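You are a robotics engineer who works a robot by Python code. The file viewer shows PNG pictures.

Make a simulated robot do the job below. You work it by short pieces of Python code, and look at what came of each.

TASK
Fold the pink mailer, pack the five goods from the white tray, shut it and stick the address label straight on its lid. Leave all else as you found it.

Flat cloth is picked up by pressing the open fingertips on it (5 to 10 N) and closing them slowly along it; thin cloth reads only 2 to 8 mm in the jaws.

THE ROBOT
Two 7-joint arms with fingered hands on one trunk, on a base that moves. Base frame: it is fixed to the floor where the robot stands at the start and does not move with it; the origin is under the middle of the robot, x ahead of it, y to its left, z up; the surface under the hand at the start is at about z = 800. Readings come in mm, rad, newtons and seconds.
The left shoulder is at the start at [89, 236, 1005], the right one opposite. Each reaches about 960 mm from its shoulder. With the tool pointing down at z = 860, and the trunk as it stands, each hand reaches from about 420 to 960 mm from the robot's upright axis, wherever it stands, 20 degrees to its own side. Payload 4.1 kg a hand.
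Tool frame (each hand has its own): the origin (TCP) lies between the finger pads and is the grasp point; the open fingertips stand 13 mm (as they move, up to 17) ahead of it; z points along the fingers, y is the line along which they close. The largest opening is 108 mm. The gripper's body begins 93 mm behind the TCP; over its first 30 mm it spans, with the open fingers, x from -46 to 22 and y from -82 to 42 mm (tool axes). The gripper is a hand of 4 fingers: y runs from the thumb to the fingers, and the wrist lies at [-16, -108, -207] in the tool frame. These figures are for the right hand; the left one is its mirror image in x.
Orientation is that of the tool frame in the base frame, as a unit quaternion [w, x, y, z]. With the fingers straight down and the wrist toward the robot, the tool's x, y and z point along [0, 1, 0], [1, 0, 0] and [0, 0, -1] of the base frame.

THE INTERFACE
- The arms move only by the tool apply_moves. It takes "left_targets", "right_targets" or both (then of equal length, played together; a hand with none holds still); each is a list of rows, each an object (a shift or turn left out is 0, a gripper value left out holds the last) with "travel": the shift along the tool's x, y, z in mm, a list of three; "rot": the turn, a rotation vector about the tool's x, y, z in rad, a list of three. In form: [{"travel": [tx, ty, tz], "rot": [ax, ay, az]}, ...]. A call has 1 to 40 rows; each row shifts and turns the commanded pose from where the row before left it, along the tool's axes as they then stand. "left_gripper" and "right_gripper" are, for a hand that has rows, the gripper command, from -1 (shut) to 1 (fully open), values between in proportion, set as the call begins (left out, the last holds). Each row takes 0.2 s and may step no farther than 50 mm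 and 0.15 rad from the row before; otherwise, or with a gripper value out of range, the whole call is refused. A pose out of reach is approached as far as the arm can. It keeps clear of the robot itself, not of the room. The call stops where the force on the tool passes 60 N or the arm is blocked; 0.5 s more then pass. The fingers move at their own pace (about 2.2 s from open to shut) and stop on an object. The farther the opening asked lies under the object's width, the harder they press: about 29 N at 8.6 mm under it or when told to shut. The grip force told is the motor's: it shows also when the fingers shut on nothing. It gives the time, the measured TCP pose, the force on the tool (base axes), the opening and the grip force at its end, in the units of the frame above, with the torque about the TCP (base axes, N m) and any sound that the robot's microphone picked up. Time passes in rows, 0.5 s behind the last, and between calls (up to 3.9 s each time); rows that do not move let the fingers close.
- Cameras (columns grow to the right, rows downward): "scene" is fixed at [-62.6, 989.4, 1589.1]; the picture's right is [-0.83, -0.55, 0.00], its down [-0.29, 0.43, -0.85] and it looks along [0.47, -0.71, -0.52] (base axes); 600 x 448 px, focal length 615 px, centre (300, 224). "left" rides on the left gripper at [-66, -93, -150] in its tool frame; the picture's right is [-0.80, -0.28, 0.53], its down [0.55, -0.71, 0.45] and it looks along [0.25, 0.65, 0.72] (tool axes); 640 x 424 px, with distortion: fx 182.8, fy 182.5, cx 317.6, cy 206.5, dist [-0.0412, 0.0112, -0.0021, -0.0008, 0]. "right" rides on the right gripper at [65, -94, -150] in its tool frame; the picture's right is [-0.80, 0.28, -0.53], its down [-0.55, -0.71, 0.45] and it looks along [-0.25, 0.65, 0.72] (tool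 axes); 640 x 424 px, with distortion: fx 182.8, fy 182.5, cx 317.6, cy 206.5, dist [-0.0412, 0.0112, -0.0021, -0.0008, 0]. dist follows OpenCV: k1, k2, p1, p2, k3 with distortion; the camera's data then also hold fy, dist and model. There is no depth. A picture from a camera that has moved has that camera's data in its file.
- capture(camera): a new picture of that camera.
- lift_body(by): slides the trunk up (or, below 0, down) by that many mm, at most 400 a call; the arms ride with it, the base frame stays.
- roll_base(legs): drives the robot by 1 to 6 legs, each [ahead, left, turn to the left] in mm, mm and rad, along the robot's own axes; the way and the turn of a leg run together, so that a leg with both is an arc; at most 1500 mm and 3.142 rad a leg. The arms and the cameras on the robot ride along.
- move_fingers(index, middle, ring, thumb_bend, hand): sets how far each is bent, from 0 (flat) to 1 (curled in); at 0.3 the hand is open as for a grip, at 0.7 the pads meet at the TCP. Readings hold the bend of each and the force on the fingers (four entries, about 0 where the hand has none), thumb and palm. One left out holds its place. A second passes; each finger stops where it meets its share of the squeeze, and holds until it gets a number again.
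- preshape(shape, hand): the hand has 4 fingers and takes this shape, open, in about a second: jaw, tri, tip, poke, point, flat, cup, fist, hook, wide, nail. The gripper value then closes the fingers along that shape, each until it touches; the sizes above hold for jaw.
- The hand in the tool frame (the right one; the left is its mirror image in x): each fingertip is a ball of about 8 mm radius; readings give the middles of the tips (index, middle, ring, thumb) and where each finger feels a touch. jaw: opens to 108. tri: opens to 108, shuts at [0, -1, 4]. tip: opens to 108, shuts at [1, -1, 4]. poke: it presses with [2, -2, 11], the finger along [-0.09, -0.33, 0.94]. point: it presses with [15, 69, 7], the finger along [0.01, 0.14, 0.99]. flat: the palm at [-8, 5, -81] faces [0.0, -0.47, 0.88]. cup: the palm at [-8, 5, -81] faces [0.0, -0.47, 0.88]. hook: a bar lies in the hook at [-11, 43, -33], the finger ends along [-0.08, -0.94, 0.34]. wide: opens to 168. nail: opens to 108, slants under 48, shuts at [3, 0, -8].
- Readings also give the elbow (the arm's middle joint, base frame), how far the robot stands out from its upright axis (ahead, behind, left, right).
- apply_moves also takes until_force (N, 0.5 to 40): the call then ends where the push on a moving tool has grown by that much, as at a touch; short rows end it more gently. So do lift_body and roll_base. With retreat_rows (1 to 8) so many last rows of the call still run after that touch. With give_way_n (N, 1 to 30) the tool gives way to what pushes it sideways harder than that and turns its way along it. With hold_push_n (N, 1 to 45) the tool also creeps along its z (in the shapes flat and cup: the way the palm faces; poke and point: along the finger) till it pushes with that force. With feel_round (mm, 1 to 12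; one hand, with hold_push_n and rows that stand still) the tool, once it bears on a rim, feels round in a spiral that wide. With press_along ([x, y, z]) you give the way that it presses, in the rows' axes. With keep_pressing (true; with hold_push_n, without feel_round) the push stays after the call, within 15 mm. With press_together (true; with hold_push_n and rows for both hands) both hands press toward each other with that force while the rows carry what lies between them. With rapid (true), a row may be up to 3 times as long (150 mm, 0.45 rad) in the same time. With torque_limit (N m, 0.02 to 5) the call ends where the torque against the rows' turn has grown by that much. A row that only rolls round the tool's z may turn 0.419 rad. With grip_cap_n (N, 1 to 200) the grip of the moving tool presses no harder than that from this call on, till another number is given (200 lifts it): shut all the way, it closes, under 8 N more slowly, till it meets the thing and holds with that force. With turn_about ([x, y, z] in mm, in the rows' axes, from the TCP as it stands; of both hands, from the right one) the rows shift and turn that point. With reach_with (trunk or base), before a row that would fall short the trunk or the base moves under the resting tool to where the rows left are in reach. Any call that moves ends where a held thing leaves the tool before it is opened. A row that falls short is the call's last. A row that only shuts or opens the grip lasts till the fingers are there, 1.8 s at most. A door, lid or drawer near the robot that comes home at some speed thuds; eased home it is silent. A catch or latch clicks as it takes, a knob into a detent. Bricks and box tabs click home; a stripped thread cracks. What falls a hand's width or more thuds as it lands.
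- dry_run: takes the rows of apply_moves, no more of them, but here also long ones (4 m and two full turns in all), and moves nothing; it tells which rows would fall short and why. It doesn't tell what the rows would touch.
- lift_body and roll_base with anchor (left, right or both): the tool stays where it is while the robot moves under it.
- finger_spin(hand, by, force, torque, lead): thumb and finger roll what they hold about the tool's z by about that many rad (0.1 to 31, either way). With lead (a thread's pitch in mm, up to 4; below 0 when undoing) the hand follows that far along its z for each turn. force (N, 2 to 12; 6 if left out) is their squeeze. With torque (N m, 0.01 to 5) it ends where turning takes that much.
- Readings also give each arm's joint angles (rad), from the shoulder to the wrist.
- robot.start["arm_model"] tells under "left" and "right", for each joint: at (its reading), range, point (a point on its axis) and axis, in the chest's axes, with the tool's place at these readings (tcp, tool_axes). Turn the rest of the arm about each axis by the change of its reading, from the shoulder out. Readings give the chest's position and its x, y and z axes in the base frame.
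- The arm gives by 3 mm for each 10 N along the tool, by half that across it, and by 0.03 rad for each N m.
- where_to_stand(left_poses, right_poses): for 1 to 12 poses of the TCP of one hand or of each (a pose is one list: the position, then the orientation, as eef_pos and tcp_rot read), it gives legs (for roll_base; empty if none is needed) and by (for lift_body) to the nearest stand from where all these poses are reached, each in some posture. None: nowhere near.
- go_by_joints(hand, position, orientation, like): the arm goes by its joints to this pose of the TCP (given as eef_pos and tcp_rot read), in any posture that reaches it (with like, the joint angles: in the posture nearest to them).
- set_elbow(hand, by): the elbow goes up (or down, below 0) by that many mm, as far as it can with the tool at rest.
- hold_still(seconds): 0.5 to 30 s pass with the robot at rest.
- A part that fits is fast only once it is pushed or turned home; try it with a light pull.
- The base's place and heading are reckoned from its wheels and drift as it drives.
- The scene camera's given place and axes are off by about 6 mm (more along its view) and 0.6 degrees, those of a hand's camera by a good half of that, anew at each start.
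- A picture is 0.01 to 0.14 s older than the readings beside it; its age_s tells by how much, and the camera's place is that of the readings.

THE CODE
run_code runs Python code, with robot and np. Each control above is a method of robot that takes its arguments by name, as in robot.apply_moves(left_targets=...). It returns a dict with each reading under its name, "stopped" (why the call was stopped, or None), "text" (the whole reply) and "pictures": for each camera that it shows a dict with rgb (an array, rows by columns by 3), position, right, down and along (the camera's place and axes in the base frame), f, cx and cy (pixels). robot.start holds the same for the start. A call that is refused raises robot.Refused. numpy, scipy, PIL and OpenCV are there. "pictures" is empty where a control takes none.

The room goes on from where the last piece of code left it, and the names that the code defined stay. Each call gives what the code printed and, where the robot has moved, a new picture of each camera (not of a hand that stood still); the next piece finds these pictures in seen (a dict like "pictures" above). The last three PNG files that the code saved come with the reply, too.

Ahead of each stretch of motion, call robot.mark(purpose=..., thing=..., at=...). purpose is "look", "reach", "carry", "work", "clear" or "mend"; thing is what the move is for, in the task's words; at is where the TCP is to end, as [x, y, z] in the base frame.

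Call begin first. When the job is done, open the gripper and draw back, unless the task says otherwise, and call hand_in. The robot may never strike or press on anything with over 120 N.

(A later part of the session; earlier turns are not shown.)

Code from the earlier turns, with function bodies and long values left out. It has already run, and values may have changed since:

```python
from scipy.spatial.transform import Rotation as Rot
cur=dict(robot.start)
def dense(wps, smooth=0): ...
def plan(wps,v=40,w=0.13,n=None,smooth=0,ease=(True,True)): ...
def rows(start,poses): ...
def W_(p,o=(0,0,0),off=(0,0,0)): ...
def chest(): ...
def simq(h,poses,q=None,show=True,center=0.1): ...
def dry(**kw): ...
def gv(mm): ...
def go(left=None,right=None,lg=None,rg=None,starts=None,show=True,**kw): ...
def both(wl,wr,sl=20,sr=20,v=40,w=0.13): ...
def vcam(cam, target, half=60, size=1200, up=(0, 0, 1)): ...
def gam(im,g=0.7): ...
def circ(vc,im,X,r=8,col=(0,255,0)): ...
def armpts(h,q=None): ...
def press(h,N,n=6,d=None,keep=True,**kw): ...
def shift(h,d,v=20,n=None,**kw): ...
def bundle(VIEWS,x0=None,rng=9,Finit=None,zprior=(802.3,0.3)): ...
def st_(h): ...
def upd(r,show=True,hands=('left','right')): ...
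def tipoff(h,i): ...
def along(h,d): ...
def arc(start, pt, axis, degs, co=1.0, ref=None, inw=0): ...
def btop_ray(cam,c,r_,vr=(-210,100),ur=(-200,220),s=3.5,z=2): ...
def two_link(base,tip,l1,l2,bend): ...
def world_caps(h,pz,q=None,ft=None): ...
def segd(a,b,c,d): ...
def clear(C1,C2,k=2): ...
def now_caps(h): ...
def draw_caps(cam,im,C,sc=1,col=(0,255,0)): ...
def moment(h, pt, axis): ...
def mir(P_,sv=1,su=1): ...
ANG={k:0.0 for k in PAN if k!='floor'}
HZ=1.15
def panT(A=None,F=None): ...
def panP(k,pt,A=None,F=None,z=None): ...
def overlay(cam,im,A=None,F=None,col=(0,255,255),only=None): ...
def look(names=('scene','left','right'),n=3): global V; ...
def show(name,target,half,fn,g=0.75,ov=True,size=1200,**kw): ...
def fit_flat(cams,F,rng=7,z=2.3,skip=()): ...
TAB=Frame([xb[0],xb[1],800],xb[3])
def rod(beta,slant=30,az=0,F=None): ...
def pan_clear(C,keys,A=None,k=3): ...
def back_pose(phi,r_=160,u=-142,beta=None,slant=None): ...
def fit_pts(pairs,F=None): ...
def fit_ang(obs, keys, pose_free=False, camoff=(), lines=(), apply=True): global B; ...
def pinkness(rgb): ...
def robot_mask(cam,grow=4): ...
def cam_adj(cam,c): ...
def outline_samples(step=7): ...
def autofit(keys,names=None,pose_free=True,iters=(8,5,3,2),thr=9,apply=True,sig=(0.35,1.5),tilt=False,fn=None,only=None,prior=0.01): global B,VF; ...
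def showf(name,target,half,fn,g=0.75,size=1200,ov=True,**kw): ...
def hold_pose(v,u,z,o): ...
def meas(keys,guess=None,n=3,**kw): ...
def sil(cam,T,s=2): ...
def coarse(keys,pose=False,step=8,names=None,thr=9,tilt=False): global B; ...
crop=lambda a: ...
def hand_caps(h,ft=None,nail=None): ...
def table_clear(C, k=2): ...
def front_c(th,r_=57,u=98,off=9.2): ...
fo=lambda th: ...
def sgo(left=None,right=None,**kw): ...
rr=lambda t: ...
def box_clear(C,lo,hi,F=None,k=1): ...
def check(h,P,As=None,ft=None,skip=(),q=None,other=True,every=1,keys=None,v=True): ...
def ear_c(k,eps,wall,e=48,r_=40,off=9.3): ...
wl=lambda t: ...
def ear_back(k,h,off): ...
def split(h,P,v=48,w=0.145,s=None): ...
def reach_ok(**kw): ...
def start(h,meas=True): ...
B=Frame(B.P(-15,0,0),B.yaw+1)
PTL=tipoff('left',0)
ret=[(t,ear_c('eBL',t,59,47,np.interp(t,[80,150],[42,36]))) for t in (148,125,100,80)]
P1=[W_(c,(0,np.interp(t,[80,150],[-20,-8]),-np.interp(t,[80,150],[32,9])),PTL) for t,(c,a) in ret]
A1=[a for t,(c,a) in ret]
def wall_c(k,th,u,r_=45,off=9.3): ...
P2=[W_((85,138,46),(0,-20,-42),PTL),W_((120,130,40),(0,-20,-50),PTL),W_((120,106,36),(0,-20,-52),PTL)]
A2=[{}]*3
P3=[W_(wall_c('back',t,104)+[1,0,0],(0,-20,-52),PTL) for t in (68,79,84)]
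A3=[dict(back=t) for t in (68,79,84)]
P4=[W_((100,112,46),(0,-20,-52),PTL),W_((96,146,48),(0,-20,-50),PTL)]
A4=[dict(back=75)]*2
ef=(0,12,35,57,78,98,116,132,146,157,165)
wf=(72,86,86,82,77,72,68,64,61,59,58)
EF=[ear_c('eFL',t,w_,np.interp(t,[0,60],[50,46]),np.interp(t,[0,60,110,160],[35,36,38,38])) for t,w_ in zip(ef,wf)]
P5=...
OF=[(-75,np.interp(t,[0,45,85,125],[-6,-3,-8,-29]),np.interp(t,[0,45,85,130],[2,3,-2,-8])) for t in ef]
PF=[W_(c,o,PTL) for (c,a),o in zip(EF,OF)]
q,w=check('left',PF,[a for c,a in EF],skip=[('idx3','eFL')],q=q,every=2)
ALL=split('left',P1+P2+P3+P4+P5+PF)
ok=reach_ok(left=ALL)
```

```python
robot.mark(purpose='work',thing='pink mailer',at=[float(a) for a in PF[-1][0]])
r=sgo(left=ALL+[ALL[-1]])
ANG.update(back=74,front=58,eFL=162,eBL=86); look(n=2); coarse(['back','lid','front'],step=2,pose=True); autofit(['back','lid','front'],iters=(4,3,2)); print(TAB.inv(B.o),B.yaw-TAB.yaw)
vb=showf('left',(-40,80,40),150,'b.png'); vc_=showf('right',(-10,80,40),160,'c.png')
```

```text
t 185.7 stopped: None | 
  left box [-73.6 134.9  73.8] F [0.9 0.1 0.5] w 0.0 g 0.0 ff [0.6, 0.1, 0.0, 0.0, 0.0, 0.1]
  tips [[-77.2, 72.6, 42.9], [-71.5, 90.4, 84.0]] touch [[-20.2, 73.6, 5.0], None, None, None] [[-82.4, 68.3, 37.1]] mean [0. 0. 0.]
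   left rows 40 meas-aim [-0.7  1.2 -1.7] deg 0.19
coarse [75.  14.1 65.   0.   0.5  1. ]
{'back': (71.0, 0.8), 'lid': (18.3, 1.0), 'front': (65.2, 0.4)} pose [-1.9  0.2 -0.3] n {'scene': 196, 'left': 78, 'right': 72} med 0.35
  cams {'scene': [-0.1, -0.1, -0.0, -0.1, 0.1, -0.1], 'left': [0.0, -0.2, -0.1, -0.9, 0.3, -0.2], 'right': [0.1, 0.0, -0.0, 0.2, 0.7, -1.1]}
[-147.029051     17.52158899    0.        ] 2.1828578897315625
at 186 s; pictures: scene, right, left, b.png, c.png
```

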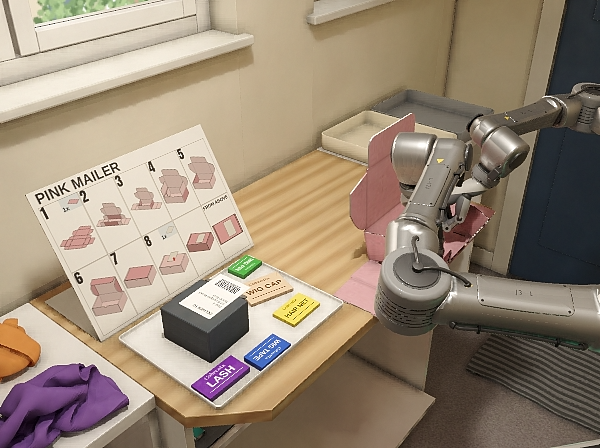

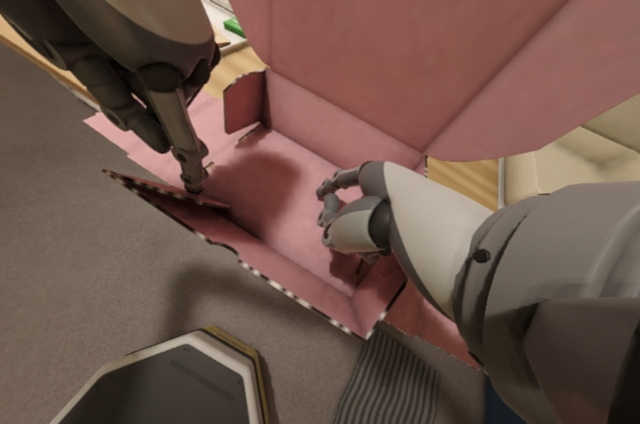

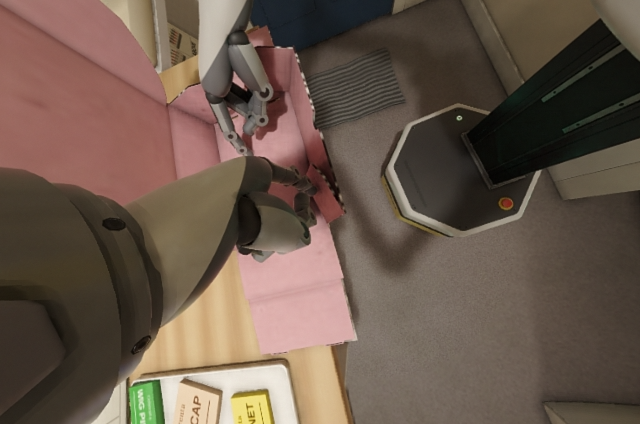

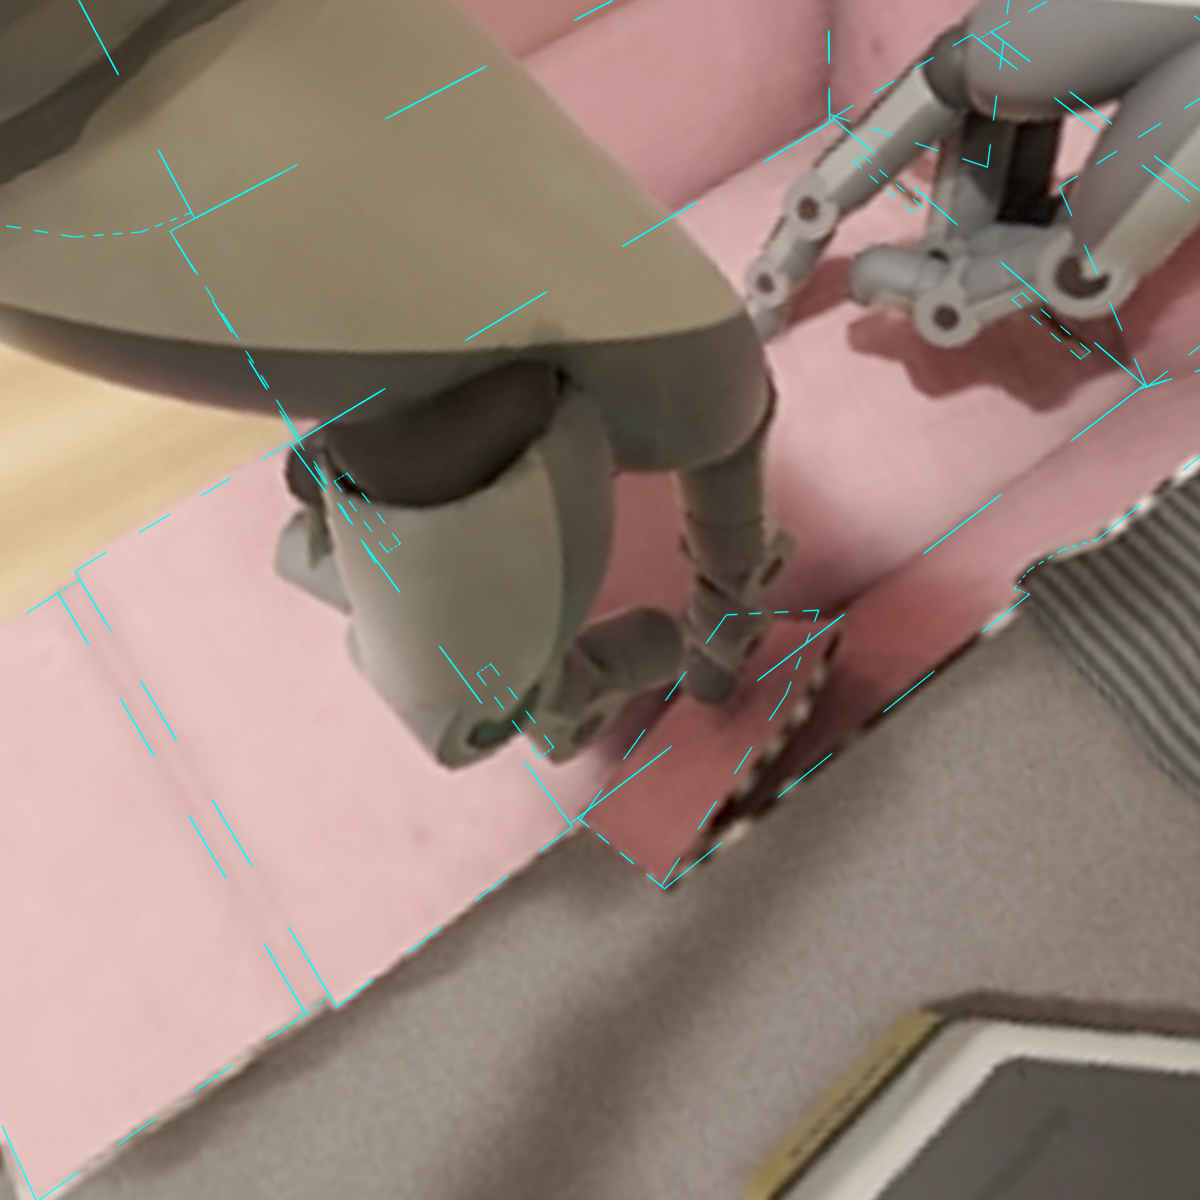

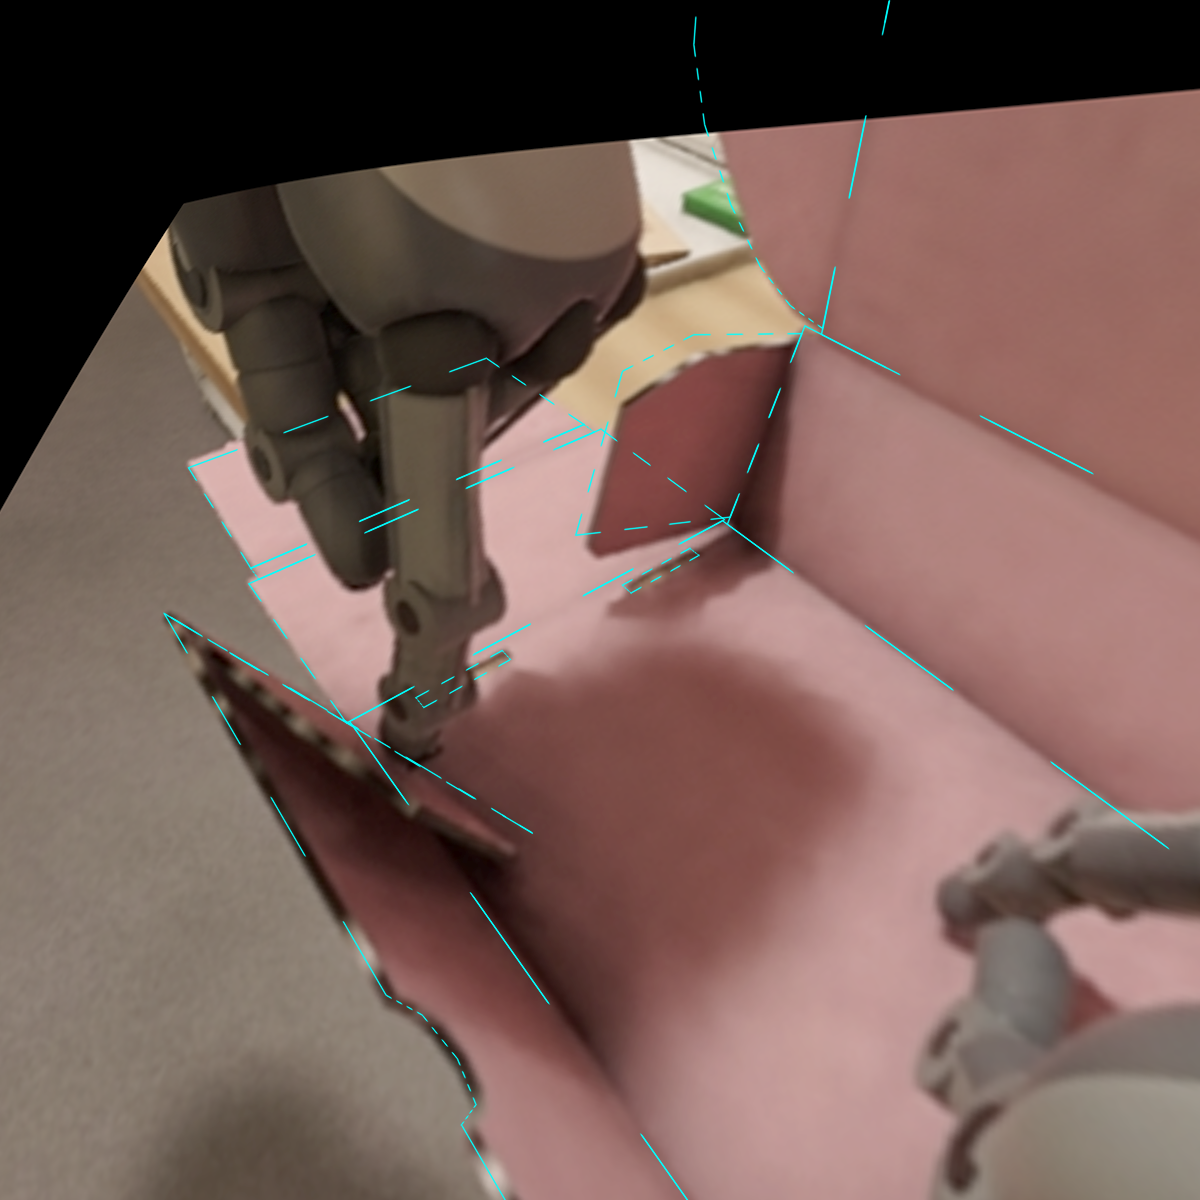

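```python
def fr(z,y):
    z=np.array(z,float); z/=np.linalg.norm(z); y=np.array(y,float); y-=z*(y@z); y/=np.linalg.norm(y); return B.R@np.stack([np.cross(y,z),y,z],1)
def side_o(s,az=0,lean=0):
    # left hand: finger ahead (s=0) ... straight down (s=90), its back toward -u
    s=np.radians(s); R_=fr([np.cos(s),0,-np.sin(s)],[0,-1,0]); R_=R_@Rot.from_euler('x',-lean,degrees=True).as_matrix()
    return Rot.from_euler('z',az,degrees=True).as_matrix()@R_
PTL=tipoff('left',0); ANG.update(eFL=90,eBL=92,front=65,back=71)
ret=[(t,ear_c('eFL',t,66,46,38)) for t in (148,125,102,80)]
P1=[W_(c,(-75,np.interp(t,[80,130],[-12,-29]),np.interp(t,[80,130],[-2,-8])),PTL) for t,(c,a) in ret]; A1=[a for t,(c,a) in ret]
P2=[W_((-85,138,48),(-80,-8,0),PTL),W_((-122,128,50),(-84,-6,0),PTL),W_((-124,106,50),(-85,-6,0),PTL),W_((-106,104,51),(-85,-6,0),PTL),W_((-94,104,52),(-85,-6,0),PTL),W_((-108,114,52),(-85,-6,0),PTL)]
A2=[{},{},{},dict(front=73),dict(front=83),dict(front=74)]
q,w=check('left',P1+P2,A1+A2,skip=[('idx3','eFL'),('idx3','front')])
ANG.update(front=74)
und=W_((-88,246,-15),side_o(10),PTL)
P3=plan([P2[-1],W_((-112,190,35),side_o(55,2),PTL),W_((-100,240,-5),side_o(18),PTL),und],smooth=20,w=0.14,ease=(False,True))
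q,w=check('left',P3,q=q,every=2)
def side_c(th,top,inn,r_=52,v=-50,off=9.2,s='L'):
    A=dict(ANG,**{'out'+s:th,'top'+s:top,'in'+s:inn}); sg=1 if s=='L' else -1
    return B.inv(panP('in'+s,(v,sg*(196.5+r_)),A,z=HZ-off)),{'out'+s:th,'top'+s:top,'in'+s:inn}
ths=(0,6,18,32,47,62,76,88,96); SC=[side_c(t,min(t,5),min(t,4),50,np.interp(t,[0,10,40],[-50,-50,-42])) for t in ths]
P4=[W_((-68,246,-14),side_o(10),PTL),W_((-51,246,-13),side_o(10),PTL)]+[W_(c,side_o(np.interp(t,[0,25,96],[10,12,48]),0,np.interp(t,[0,96],[0,10])),PTL) for t,(c,a) in zip(ths,SC)]
q,w=check('left',P4,[{},{}]+[a for c,a in SC],q=q,skip=[('idx3','inL')])
ALL=split('left',P1+P2+P3); print(len(ALL),reach_ok(left=ALL),reach_ok(left=ALL[::2]+P4))
```

```text
0 e0 m0.41 [ 1.9  1.9 -1.6  0. ] [(3, 'idx2', 'eFL'), (19, 'idx1', 'eFL'), (28, 'th3', 'eFL')] [(45, 'idx3', 'table')] [(103, 'idx2', 'th2')]
1 e0 m0.46 [ 1.9  1.9 -1.5 -0. ] [(-3, 'idx2', 'eFL'), (12, 'idx1', 'eFL'), (27, 'th3', 'eFL')] [(46, 'idx3', 'table')] [(117, 'idx2', 'th3')]
2 e0 m0.53 [ 2.   1.9 -1.4 -0.1] [(-7, 'idx2', 'eFL'), (9, 'idx1', 'eFL'), (27, 'th3', 'eFL')] [(47, 'idx3', 'table')] [(137, 'idx2', 'th3')]
3 e0 m0.44 [ 2.1  1.8 -1.3 -0.1] [(-9, 'idx2', 'eFL'), (8, 'idx1', 'eFL'), (26, 'th3', 'eFL')] [(47, 'idx3', 'table')] [(157, 'idx2', 'idx3')]
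4 e0 m0.32 [ 2.2  1.9 -1.2 -0.2] [(9, 'idx2', 'eFL'), (17, 'idx2', 'front'), (22, 'idx1', 'eFL')] [(59, 'idx3', 'table')] [(172, 'idx2', 'th2')]
5 e0 m0.23 [ 2.3  1.9 -1.1 -0.3] [(9, 'idx2', 'front'), (10, 'idx2', 'eFL'), (27, 'idx1', 'front')] [(89, 'idx3', 'table')] [(174, 'idx2', 'th1')]
6 e0 m0.22 [ 2.3  1.9 -1.1 -0.2] [(8, 'idx2', 'front'), (12, 'idx2', 'eFL'), (22, 'idx1', 'front')] [(90, 'idx3', 'table')] [(154, 'idx2', 'th1')]
7 e0 m0.28 [ 2.2  1.9 -1.2 -0.2] [(-1, 'idx2', 'front'), (7, 'idx2', 'eFL'), (15, 'idx1', 'front')] [(75, 'idx3', 'table')] [(147, 'idx2', 'th1')]
8 e0 m0.32 [ 2.2  1.9 -1.2 -0.3] [(0, 'idx2', 'front'), (6, 'idx2', 'eFL'), (14, 'idx1', 'front')] [(67, 'idx3', 'table')] [(144, 'idx2', 'th2')]
9 e0 m0.28 [ 2.2  1.9 -1.2 -0.3] [(3, 'idx2', 'front'), (4, 'idx2', 'eFL'), (18, 'idx1', 'front')] [(78, 'idx3', 'table')] [(157, 'idx2', 'th1')]
0 e0 m0.19 [ 2.3  1.8 -1.1 -0.3] [(10, 'idx2', 'front'), (11, 'idx2', 'eFL'), (12, 'idx3', 'eFL')] [(77, 'idx3', 'table')] [(173, 'idx2', 'th1')]
2 e0 m0.04 [ 2.5  1.6 -0.9 -0.4] [(40, 'idx2', 'eFL'), (40, 'idx2', 'front'), (42, 'idx3', 'eFL')] [(76, 'idx3', 'table')] [(205, 'idx2', 'th2')]
4 e46 m0.03 [ 2.5  1.3 -1.4 -0.7] [(39, 'idx3', 'outL'), (42, 'idx3', 'inL'), (42, 'idx3', 'topL')] [(74, 'idx3', 'table')] [(235, 'idx3', 'idx3')]
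6 e67 m0.03 [ 2.5  0.6 -0.3 -0.2] [(31, 'idx3', 'inL'), (33, 'idx3', 'outL'), (33, 'idx3', 'topL')] [(65, 'idx3', 'table')] [(250, 'idx3', 'idx3')]
8 e0 m0.15 [ 2.4 -0.4 -0.1  0.4] [(23, 'idx3', 'inL'), (37, 'idx3', 'topL'), (41, 'idx2', 'inL')] [(59, 'idx3', 'table')] [(266, 'idx3', 'idx3')]
10 e0 m0.27 [ 2.2 -0.7  0.   0.3] [(16, 'idx3', 'inL'), (32, 'idx2', 'inL'), (42, 'th3', 'inL')] [(48, 'idx3', 'table')] [(274, 'idx3', 'idx3')]
11 e0 m0.29 [ 2.2 -0.7  0.   0.2] [(15, 'idx3', 'inL'), (30, 'idx2', 'inL'), (40, 'th3', 'inL')] [(45, 'idx3', 'table')] [(275, 'idx3', 'idx3')]
0 e0 m0.34 [ 2.2 -0.7  0.   0.3] [(11, 'idx2', 'inL'), (21, 'th3', 'inL'), (31, 'idx1', 'inL')] [(25, 'idx3', 'table')] [(269, 'idx3', 'idx3')]
1 e0 m0.37 [ 2.1 -0.7  0.   0.3] [(0, 'idx2', 'inL'), (7, 'th3', 'inL'), (14, 'idx1', 'inL')] [(8, 'idx3', 'table')] [(264, 'idx3', 'idx3')]
2 e0 m0.37 [ 2.1 -0.7  0.   0.3] [(-5, 'idx2', 'inL'), (7, 'th3', 'inL'), (13, 'idx1', 'inL')] [(7, 'idx3', 'table')] [(264, 'idx3', 'idx3')]
3 e0 m0.35 [ 2.2 -0.7  0.   0.4] [(-6, 'idx2', 'inL'), (10, 'th3', 'inL'), (13, 'idx1', 'inL')] [(13, 'idx3', 'table')] [(264, 'idx3', 'idx3')]
4 e0 m0.33 [ 2.2 -0.7  0.   0.4] [(-6, 'idx2', 'inL'), (11, 'idx1', 'inL'), (13, 'th3', 'inL')] [(35, 'idx3', 'table')] [(260, 'idx3', 'idx3')]
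5 e0 m0.31 [ 2.2 -0.6  0.   0.5] [(-7, 'idx2', 'inL'), (7, 'idx1', 'inL'), (18, 'th3', 'inL')] [(63, 'idx3', 'table')] [(251, 'idx3', 'idx3')]
6 e0 m0.30 [ 2.2 -0.5  0.   0.7] [(-7, 'idx2', 'inL'), (5, 'idx1', 'inL'), (24, 'th3', 'inL')] [(89, 'idx3', 'table')] [(238, 'idx3', 'idx2')]
7 e0 m0.31 [ 2.2 -0.5  0.1  0.9] [(-5, 'idx2', 'inL'), (8, 'idx1', 'inL'), (30, 'th3', 'inL')] [(109, 'idx3', 'table')] [(214, 'idx2', 'cam')]
8 e0 m0.37 [ 2.1 -0.6  0.2  1.2] [(-2, 'idx2', 'inL'), (13, 'idx1', 'inL'), (35, 'th3', 'inL')] [(120, 'idx3', 'table')] [(184, 'idx2', 'cam')]
9 e0 m0.42 [ 2.1 -0.6  0.2  1.4] [(2, 'idx2', 'inL'), (19, 'idx1', 'inL'), (40, 'th3', 'inL')] [(124, 'idx3', 'table')] [(158, 'idx2', 'cam')]
10 e0 m0.45 [ 2.1 -0.6  0.3  1.5] [(4, 'idx2', 'inL'), (23, 'idx1', 'inL'), (42, 'idx3', 'topL')] [(124, 'idx3', 'table')] [(142, 'idx2', 'cam')]
22 True True
at 186 s; pictures: scene
```

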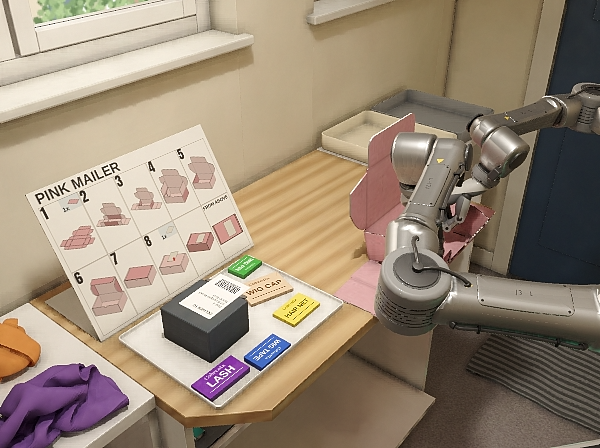

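```python
def side_o(s,az=0,lean=0,up=0):
    s=np.radians(s); R_=fr([np.cos(s),0,-np.sin(s)],[0,-1,0]); R_=R_@Rot.from_euler('z',-up,degrees=True).as_matrix()@Rot.from_euler('x',-lean,degrees=True).as_matrix()
    return Rot.from_euler('z',az,degrees=True).as_matrix()@R_
print(np.round(B.R.T@side_o(0,0,0,30)[:,1],2))
q2,w=check('left',P1+P2,A1+A2,v=False)
for s0,az,up in [(10,0,30),(10,-12,30),(20,-12,0),(25,-15,15),(30,-20,0),(10,-12,-30),(20,-20,30),(15,0,-40)]:
    und=W_((-86,248,-16),side_o(s0,az,0,up),PTL)
    P3=plan([P2[-1],W_((-104,205,42),side_o(72,az/2,0,0),PTL),W_((-96,246,0),side_o(s0+15,az,0,up*0.7),PTL),und],smooth=20,w=0.14,ease=(False,True))
    P4=[W_((-51,248,-14),side_o(s0,az,0,up),PTL)]+[W_(c,side_o(np.interp(t,[0,25,96],[s0,s0+2,55]),az*(1-t/100),np.interp(t,[0,96],[0,10]),up*max(0,1-t/70)),PTL) for t,(c,a) in zip(ths,SC)]
    o=simq('left',P3+P4,q=q2,show=False); Q=np.array([x[0] for x in o]); C=world_caps('left',P4[1],o[len(P3)+1][0])
    print((s0,az,up),len(P3),'err %.0f mg %.2f maxdq %.2f'%(max(x[1] for x in o),min(x[2] for x in o),np.abs(np.diff(Q,axis=0)).max()),'min|q6| %.2f'%np.abs(Q[:,5]).min(),np.round(Q[len(P3)],1),table_clear(C,2),pan_clear([c for c in C if c[3][:3]!='idx'],['inL'],ANG,1))
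```

```text
[ 0.   -0.87  0.5 ]
(10, 0, 30) 13 err 26 mg 0.03 maxdq 0.98 min|q6| 0.00 [-0.2  0.7 -0.2  2.1 -0.4  0.2  0.1] [(7, 'idx3'), (26, 'idx2')] [(14, 'th3', 'inL')]
(10, -12, 30) 13 err 0 mg 0.06 maxdq 0.34 min|q6| 0.03 [ 0.1  1.3 -0.7  2.2  1.1  0.5 -1.1] [(7, 'idx3'), (26, 'idx2')] [(15, 'th3', 'inL')]
(20, -12, 0) 11 err 0 mg 0.11 maxdq 0.21 min|q6| 0.15 [ 0.2  1.4 -0.4  2.3  1.8 -0.2 -1.8] [(7, 'idx3'), (24, 'th2')] [(9, 'th3', 'inL')]
(25, -15, 15) 10 err 0 mg 0.16 maxdq 0.26 min|q6| 0.25 [ 0.1  1.3 -0.2  2.2  2.  -0.4 -1.8] [(7, 'idx3'), (24, 'idx2')] [(10, 'th3', 'inL')]
(30, -20, 0) 10 err 0 mg 0.23 maxdq 0.23 min|q6| 0.55 [ 0.3  1.3 -0.3  2.2  2.  -0.7 -1.9] [(7, 'idx3'), (15, 'th2')] [(11, 'th3', 'inL')]
(10, -12, -30) 13 err 2 mg 0.03 maxdq 0.79 min|q6| 0.01 [ 0.5  1.6 -0.9  2.4  0.7 -0.1 -1.2] [(7, 'idx3'), (27, 'idx2')] [(10, 'th3', 'inL')]
(20, -20, 30) 12 err 0 mg 0.18 maxdq 0.24 min|q6| 0.36 [-0.   0.9  0.1  2.1  2.  -0.7 -1.9] [(7, 'idx3'), (20, 'ring1')] [(13, 'th3', 'inL')]
(15, 0, -40) 13 err 86 mg 0.03 maxdq 1.36 min|q6| 0.00 [ 1.7  1.6 -2.2  2.4 -0.1 -0.3 -0.3] [(7, 'idx3'), (26, 'idx2')] [(13, 'th3', 'inL')]
at 186 s; pictures: none, as the robot has not moved
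```

```python
s0,az,up=20,-20,30
und=W_((-84,247,-23),side_o(s0,az,0,up),PTL)
P3=plan([P2[-1],W_((-104,205,42),side_o(72,az/2,0,0),PTL),W_((-96,246,0),side_o(s0+15,az,0,up*0.7),PTL),und],smooth=20,w=0.14,ease=(False,True))
q,w=check('left',P3,q=q2,v=False); print(w); assert w>5
robot.mark(purpose='work',thing='pink mailer',at=[float(a) for a in P2[-2][0]])
r=sgo(left=split('left',P1+P2),show=False)
robot.mark(purpose='reach',thing='pink mailer',at=[float(a) for a in und[0]])
r=sgo(left=split('left',P3)); print(cur['left_joint angles'])
look(n=2); coarse(['back','lid','front'],step=2,pose=True); autofit(['back','lid','front','eFL','eBL'],iters=(4,3,2)); print(TAB.inv(B.o),B.yaw-TAB.yaw)
va=showf('scene',(0,100,30),220,'a.png'); vb=showf('left',(-50,200,10),150,'b.png'); vc_=showf('right',(-30,150,30),170,'c.png')
```

```text
15
t 192.5 stopped: None | 
  left box [-67.7 310.4 -39.4] F [ 0.2 -0.7 -1. ] w 103.8 g 0.1 ff [0.0, 0.0, 0.0, 0.0, 0.0, 0.1]
  tips [[-85.3, 245.8, -19.1], [-102.3, 286.1, -22.3]] touch None [] mean [0. 0. 0.]
   left rows 12 meas-aim [ 0.9 -1.7  3.1] deg 0.17
[-0.126, 1.025, 0.026, 2.208, 2.204, -0.492, -2.035]
coarse [71.5 18.5 76.   0.   1.5  1. ]
{'back': (73.0, 0.7), 'lid': (15.4, 1.0), 'front': (75.2, 0.5), 'eFL': (85.1, 15.0), 'eBL': (94.9, 1.3)} pose [ 0.7 -1.3 -0.4] n {'scene': 251, 'left': 58, 'right': 84} med 0.3
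  cams {'scene': [-0.0, -0.1, -0.1, -0.1, 0.1, -0.1], 'left': [-0.1, 0.2, 0.1, 0.3, 0.3, 0.1], 'right': [0.2, 0.2, 0.2, 0.5, 0.1, -1.0]}
[-146.3131852    17.76247245    0.        ] 2.1641856171695193
at 192 s; pictures: scene, right, left, a.png, b.png, c.png
```

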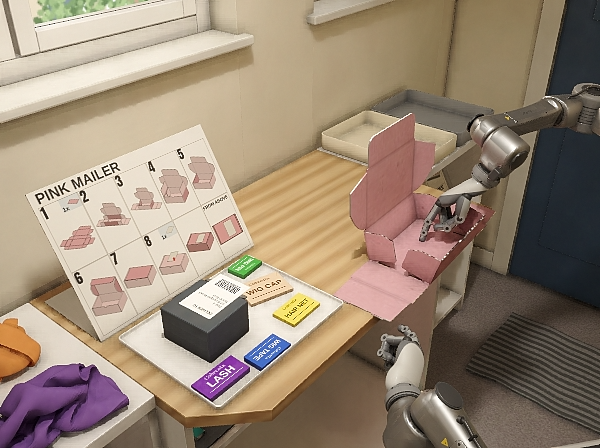

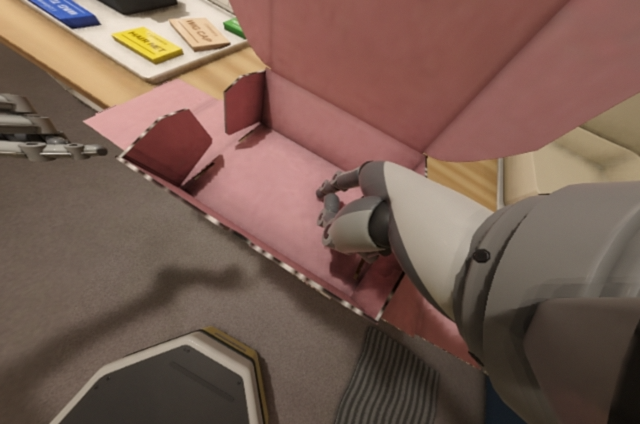

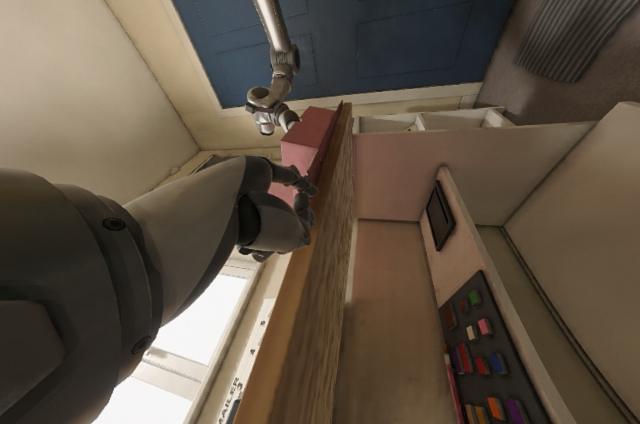

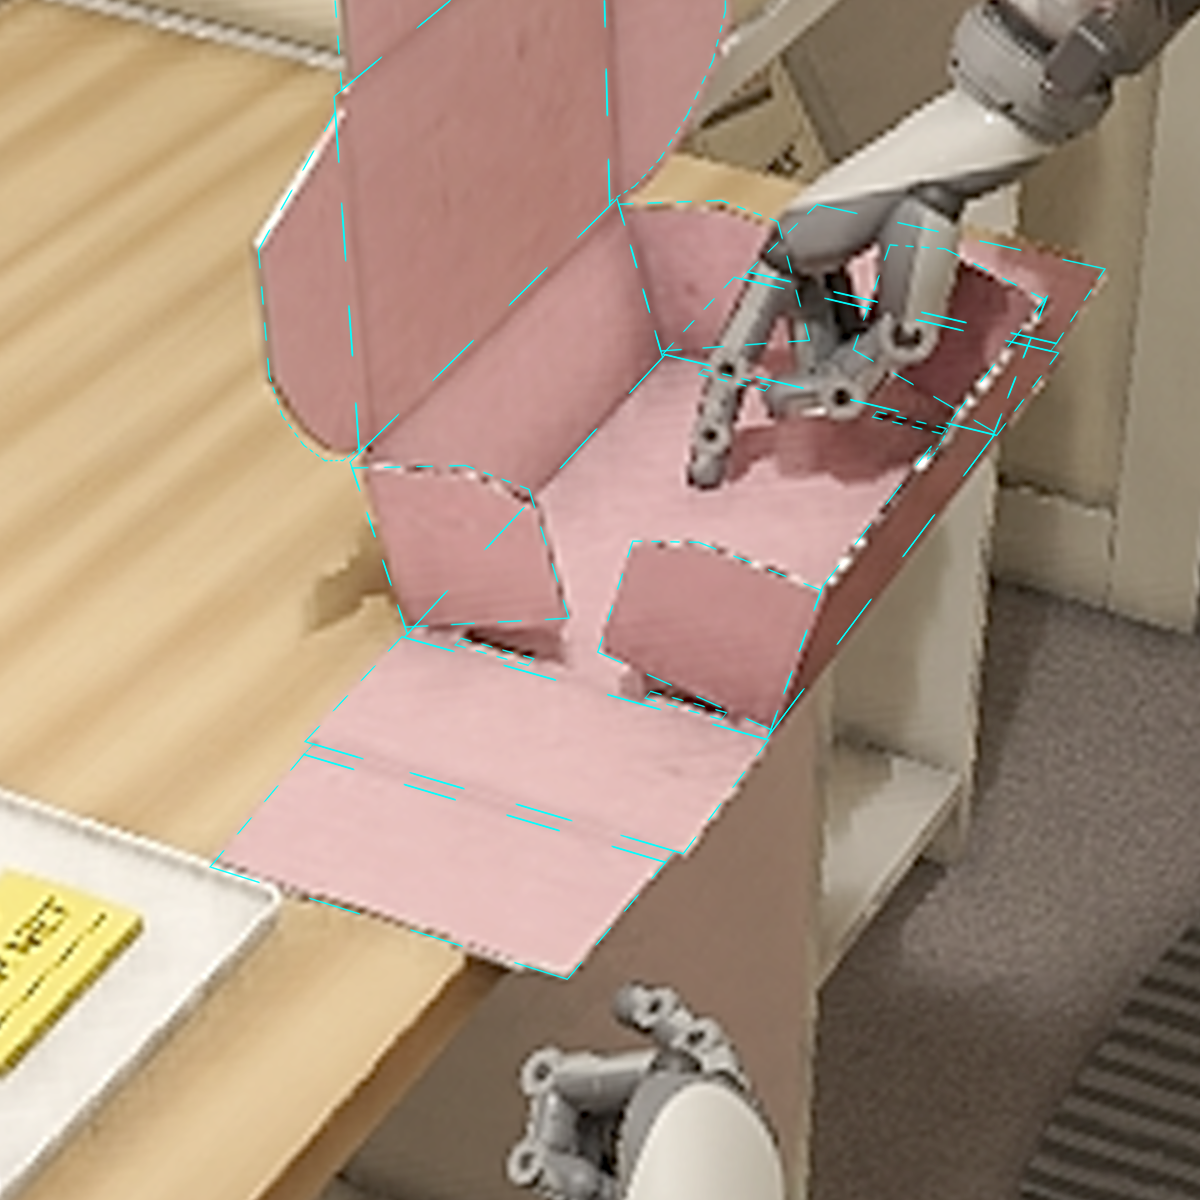

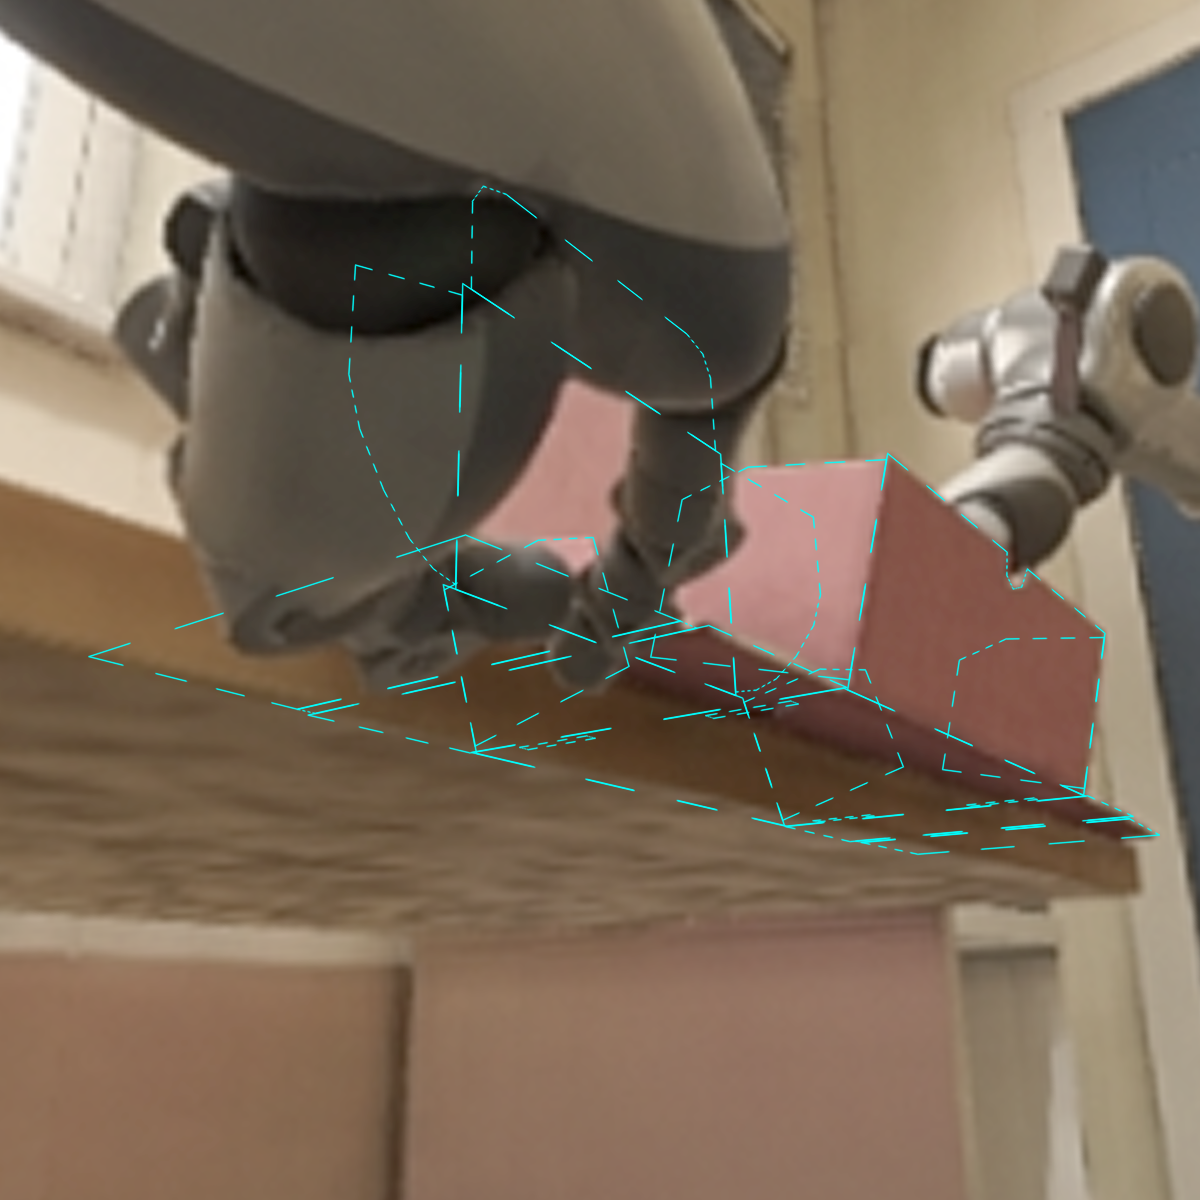

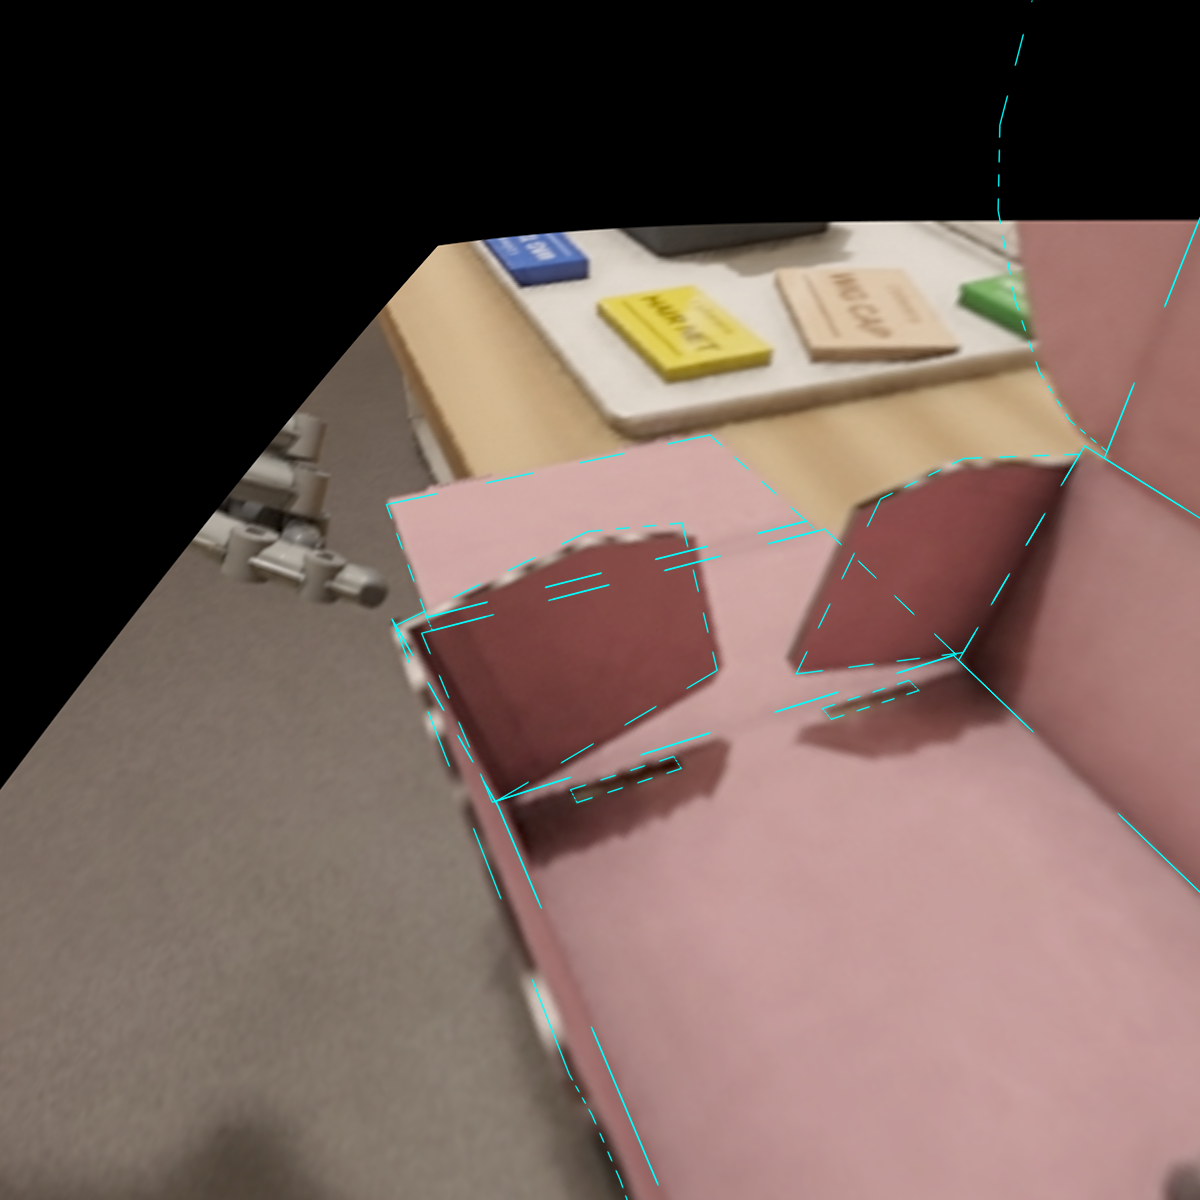

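```python
ANG.update(eFL=88,eBL=92,back=72,lid=17)
ths=(4,16,31,47,62,76,87,93); SC=[side_c(t,min(t,5),min(t,4),50,np.interp(t,[0,10,40],[-52,-50,-42])) for t in ths]
so=lambda t:side_o(np.interp(t,[0,25,96],[s0,s0+2,55]),az*max(0,1-t/100),np.interp(t,[0,96],[0,10]),up*max(0,1-t/70))
P4=[W_((-66,247,-22),so(0),PTL),W_((-53,247,-19),so(0),PTL)]+[W_(c,so(t),PTL) for t,(c,a) in zip(ths,SC)]
q,w=check('left',P4,[{},{}]+[a for c,a in SC],skip=[('idx3','inL'),('idx2','inL')],every=2); assert w>3
robot.mark(purpose='work',thing='pink mailer',at=[float(a) for a in P4[-1][0]])
r=sgo(left=split('left',P4+[P4[-1]]*2))
ANG.update(outL=95,topL=5,inL=4); look(n=2); coarse(['outL','topL','inL'],step=2); autofit(['back','lid','front','outL','topL','inL'],iters=(4,3,2),prior=0.1); print(TAB.inv(B.o),B.yaw-TAB.yaw)
va=showf('scene',(0,100,60),220,'a.png'); vb=showf('left',(-20,120,70),150,'b.png'); vc_=showf('right',(-10,110,60),150,'c.png')
```

```text
0 e0 m0.36 [ 2.2  2.1 -0.6 -2. ] [(27, 'th3', 'inL'), (28, 'idx1', 'inL'), (31, 'mid1', 'inL')] [(25, 'idx3', 'table')] [(271, 'idx3', 'idx3')]
2 e0 m0.33 [ 2.2  2.  -0.6 -1.8] [(12, 'idx1', 'inL'), (17, 'th3', 'inL'), (29, 'mid1', 'inL')] [(12, 'idx3', 'table')] [(266, 'idx3', 'idx3')]
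4 e0 m0.21 [ 2.3  1.7 -0.5 -1.5] [(7, 'idx1', 'inL'), (24, 'th3', 'inL'), (35, 'mid1', 'inL')] [(62, 'idx3', 'table')] [(253, 'idx3', 'idx3')]
6 e0 m0.20 [ 2.3  1.6 -0.8 -1. ] [(9, 'idx1', 'inL'), (32, 'th3', 'inL'), (42, 'mid1', 'inL')] [(110, 'idx3', 'table')] [(215, 'idx2', 'cam')]
8 e0 m0.23 [ 2.3  1.6 -1.  -0.7] [(19, 'idx1', 'inL'), (40, 'th3', 'inL'), (43, 'idx3', 'topL')] [(126, 'idx3', 'table')] [(159, 'idx2', 'cam')]
9 e0 m0.24 [ 2.3  1.6 -1.  -0.7] [(22, 'idx1', 'inL'), (41, 'th3', 'inL'), (43, 'idx3', 'topL')] [(126, 'idx3', 'table')] [(147, 'idx2', 'cam')]
t 195.3 stopped: None | 
  left box [-23.6 176.  131.6] F [0.8 1.9 0.9] w 103.8 g 0.0 ff [1.0, 0.1, 0.1, 0.0, 0.1, 0.1]
  tips [[-43.7, 109.2, 132.9], [-53.0, 148.2, 152.6]] touch [[-19.0, 74.1, 6.1], None, None, None] [[-44.6, 102.5, 125.4]] mean [0.12 0.65 0.25]
   left rows 13 meas-aim [-1.7 -0.4 -0.9] deg 0.23
coarse [95.   1.5  7. ]
{'back': (74.1, 0.7), 'lid': (14.1, 0.9), 'front': (74.2, 0.4), 'outL': (91.5, 1.3), 'topL': (5.7, 7.1), 'inL': (9.4, 6.7)} pose [-0.1  0.4  0. ] n {'scene': 177, 'left': 169, 'right': 70} med 0.38
  cams {'scene': [-0.0, -0.0, -0.1, -0.0, 0.0, -0.0], 'left': [-0.4, 0.1, 0.1, -0.1, 1.3, 0.2], 'right': [0.1, 0.1, 0.1, 0.4, 0.7, -1.7]}
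[-146.40201835   18.12289875    0.        ] 2.171081387662253
at 195 s; pictures: scene, left, a.png, b.png, c.png
```

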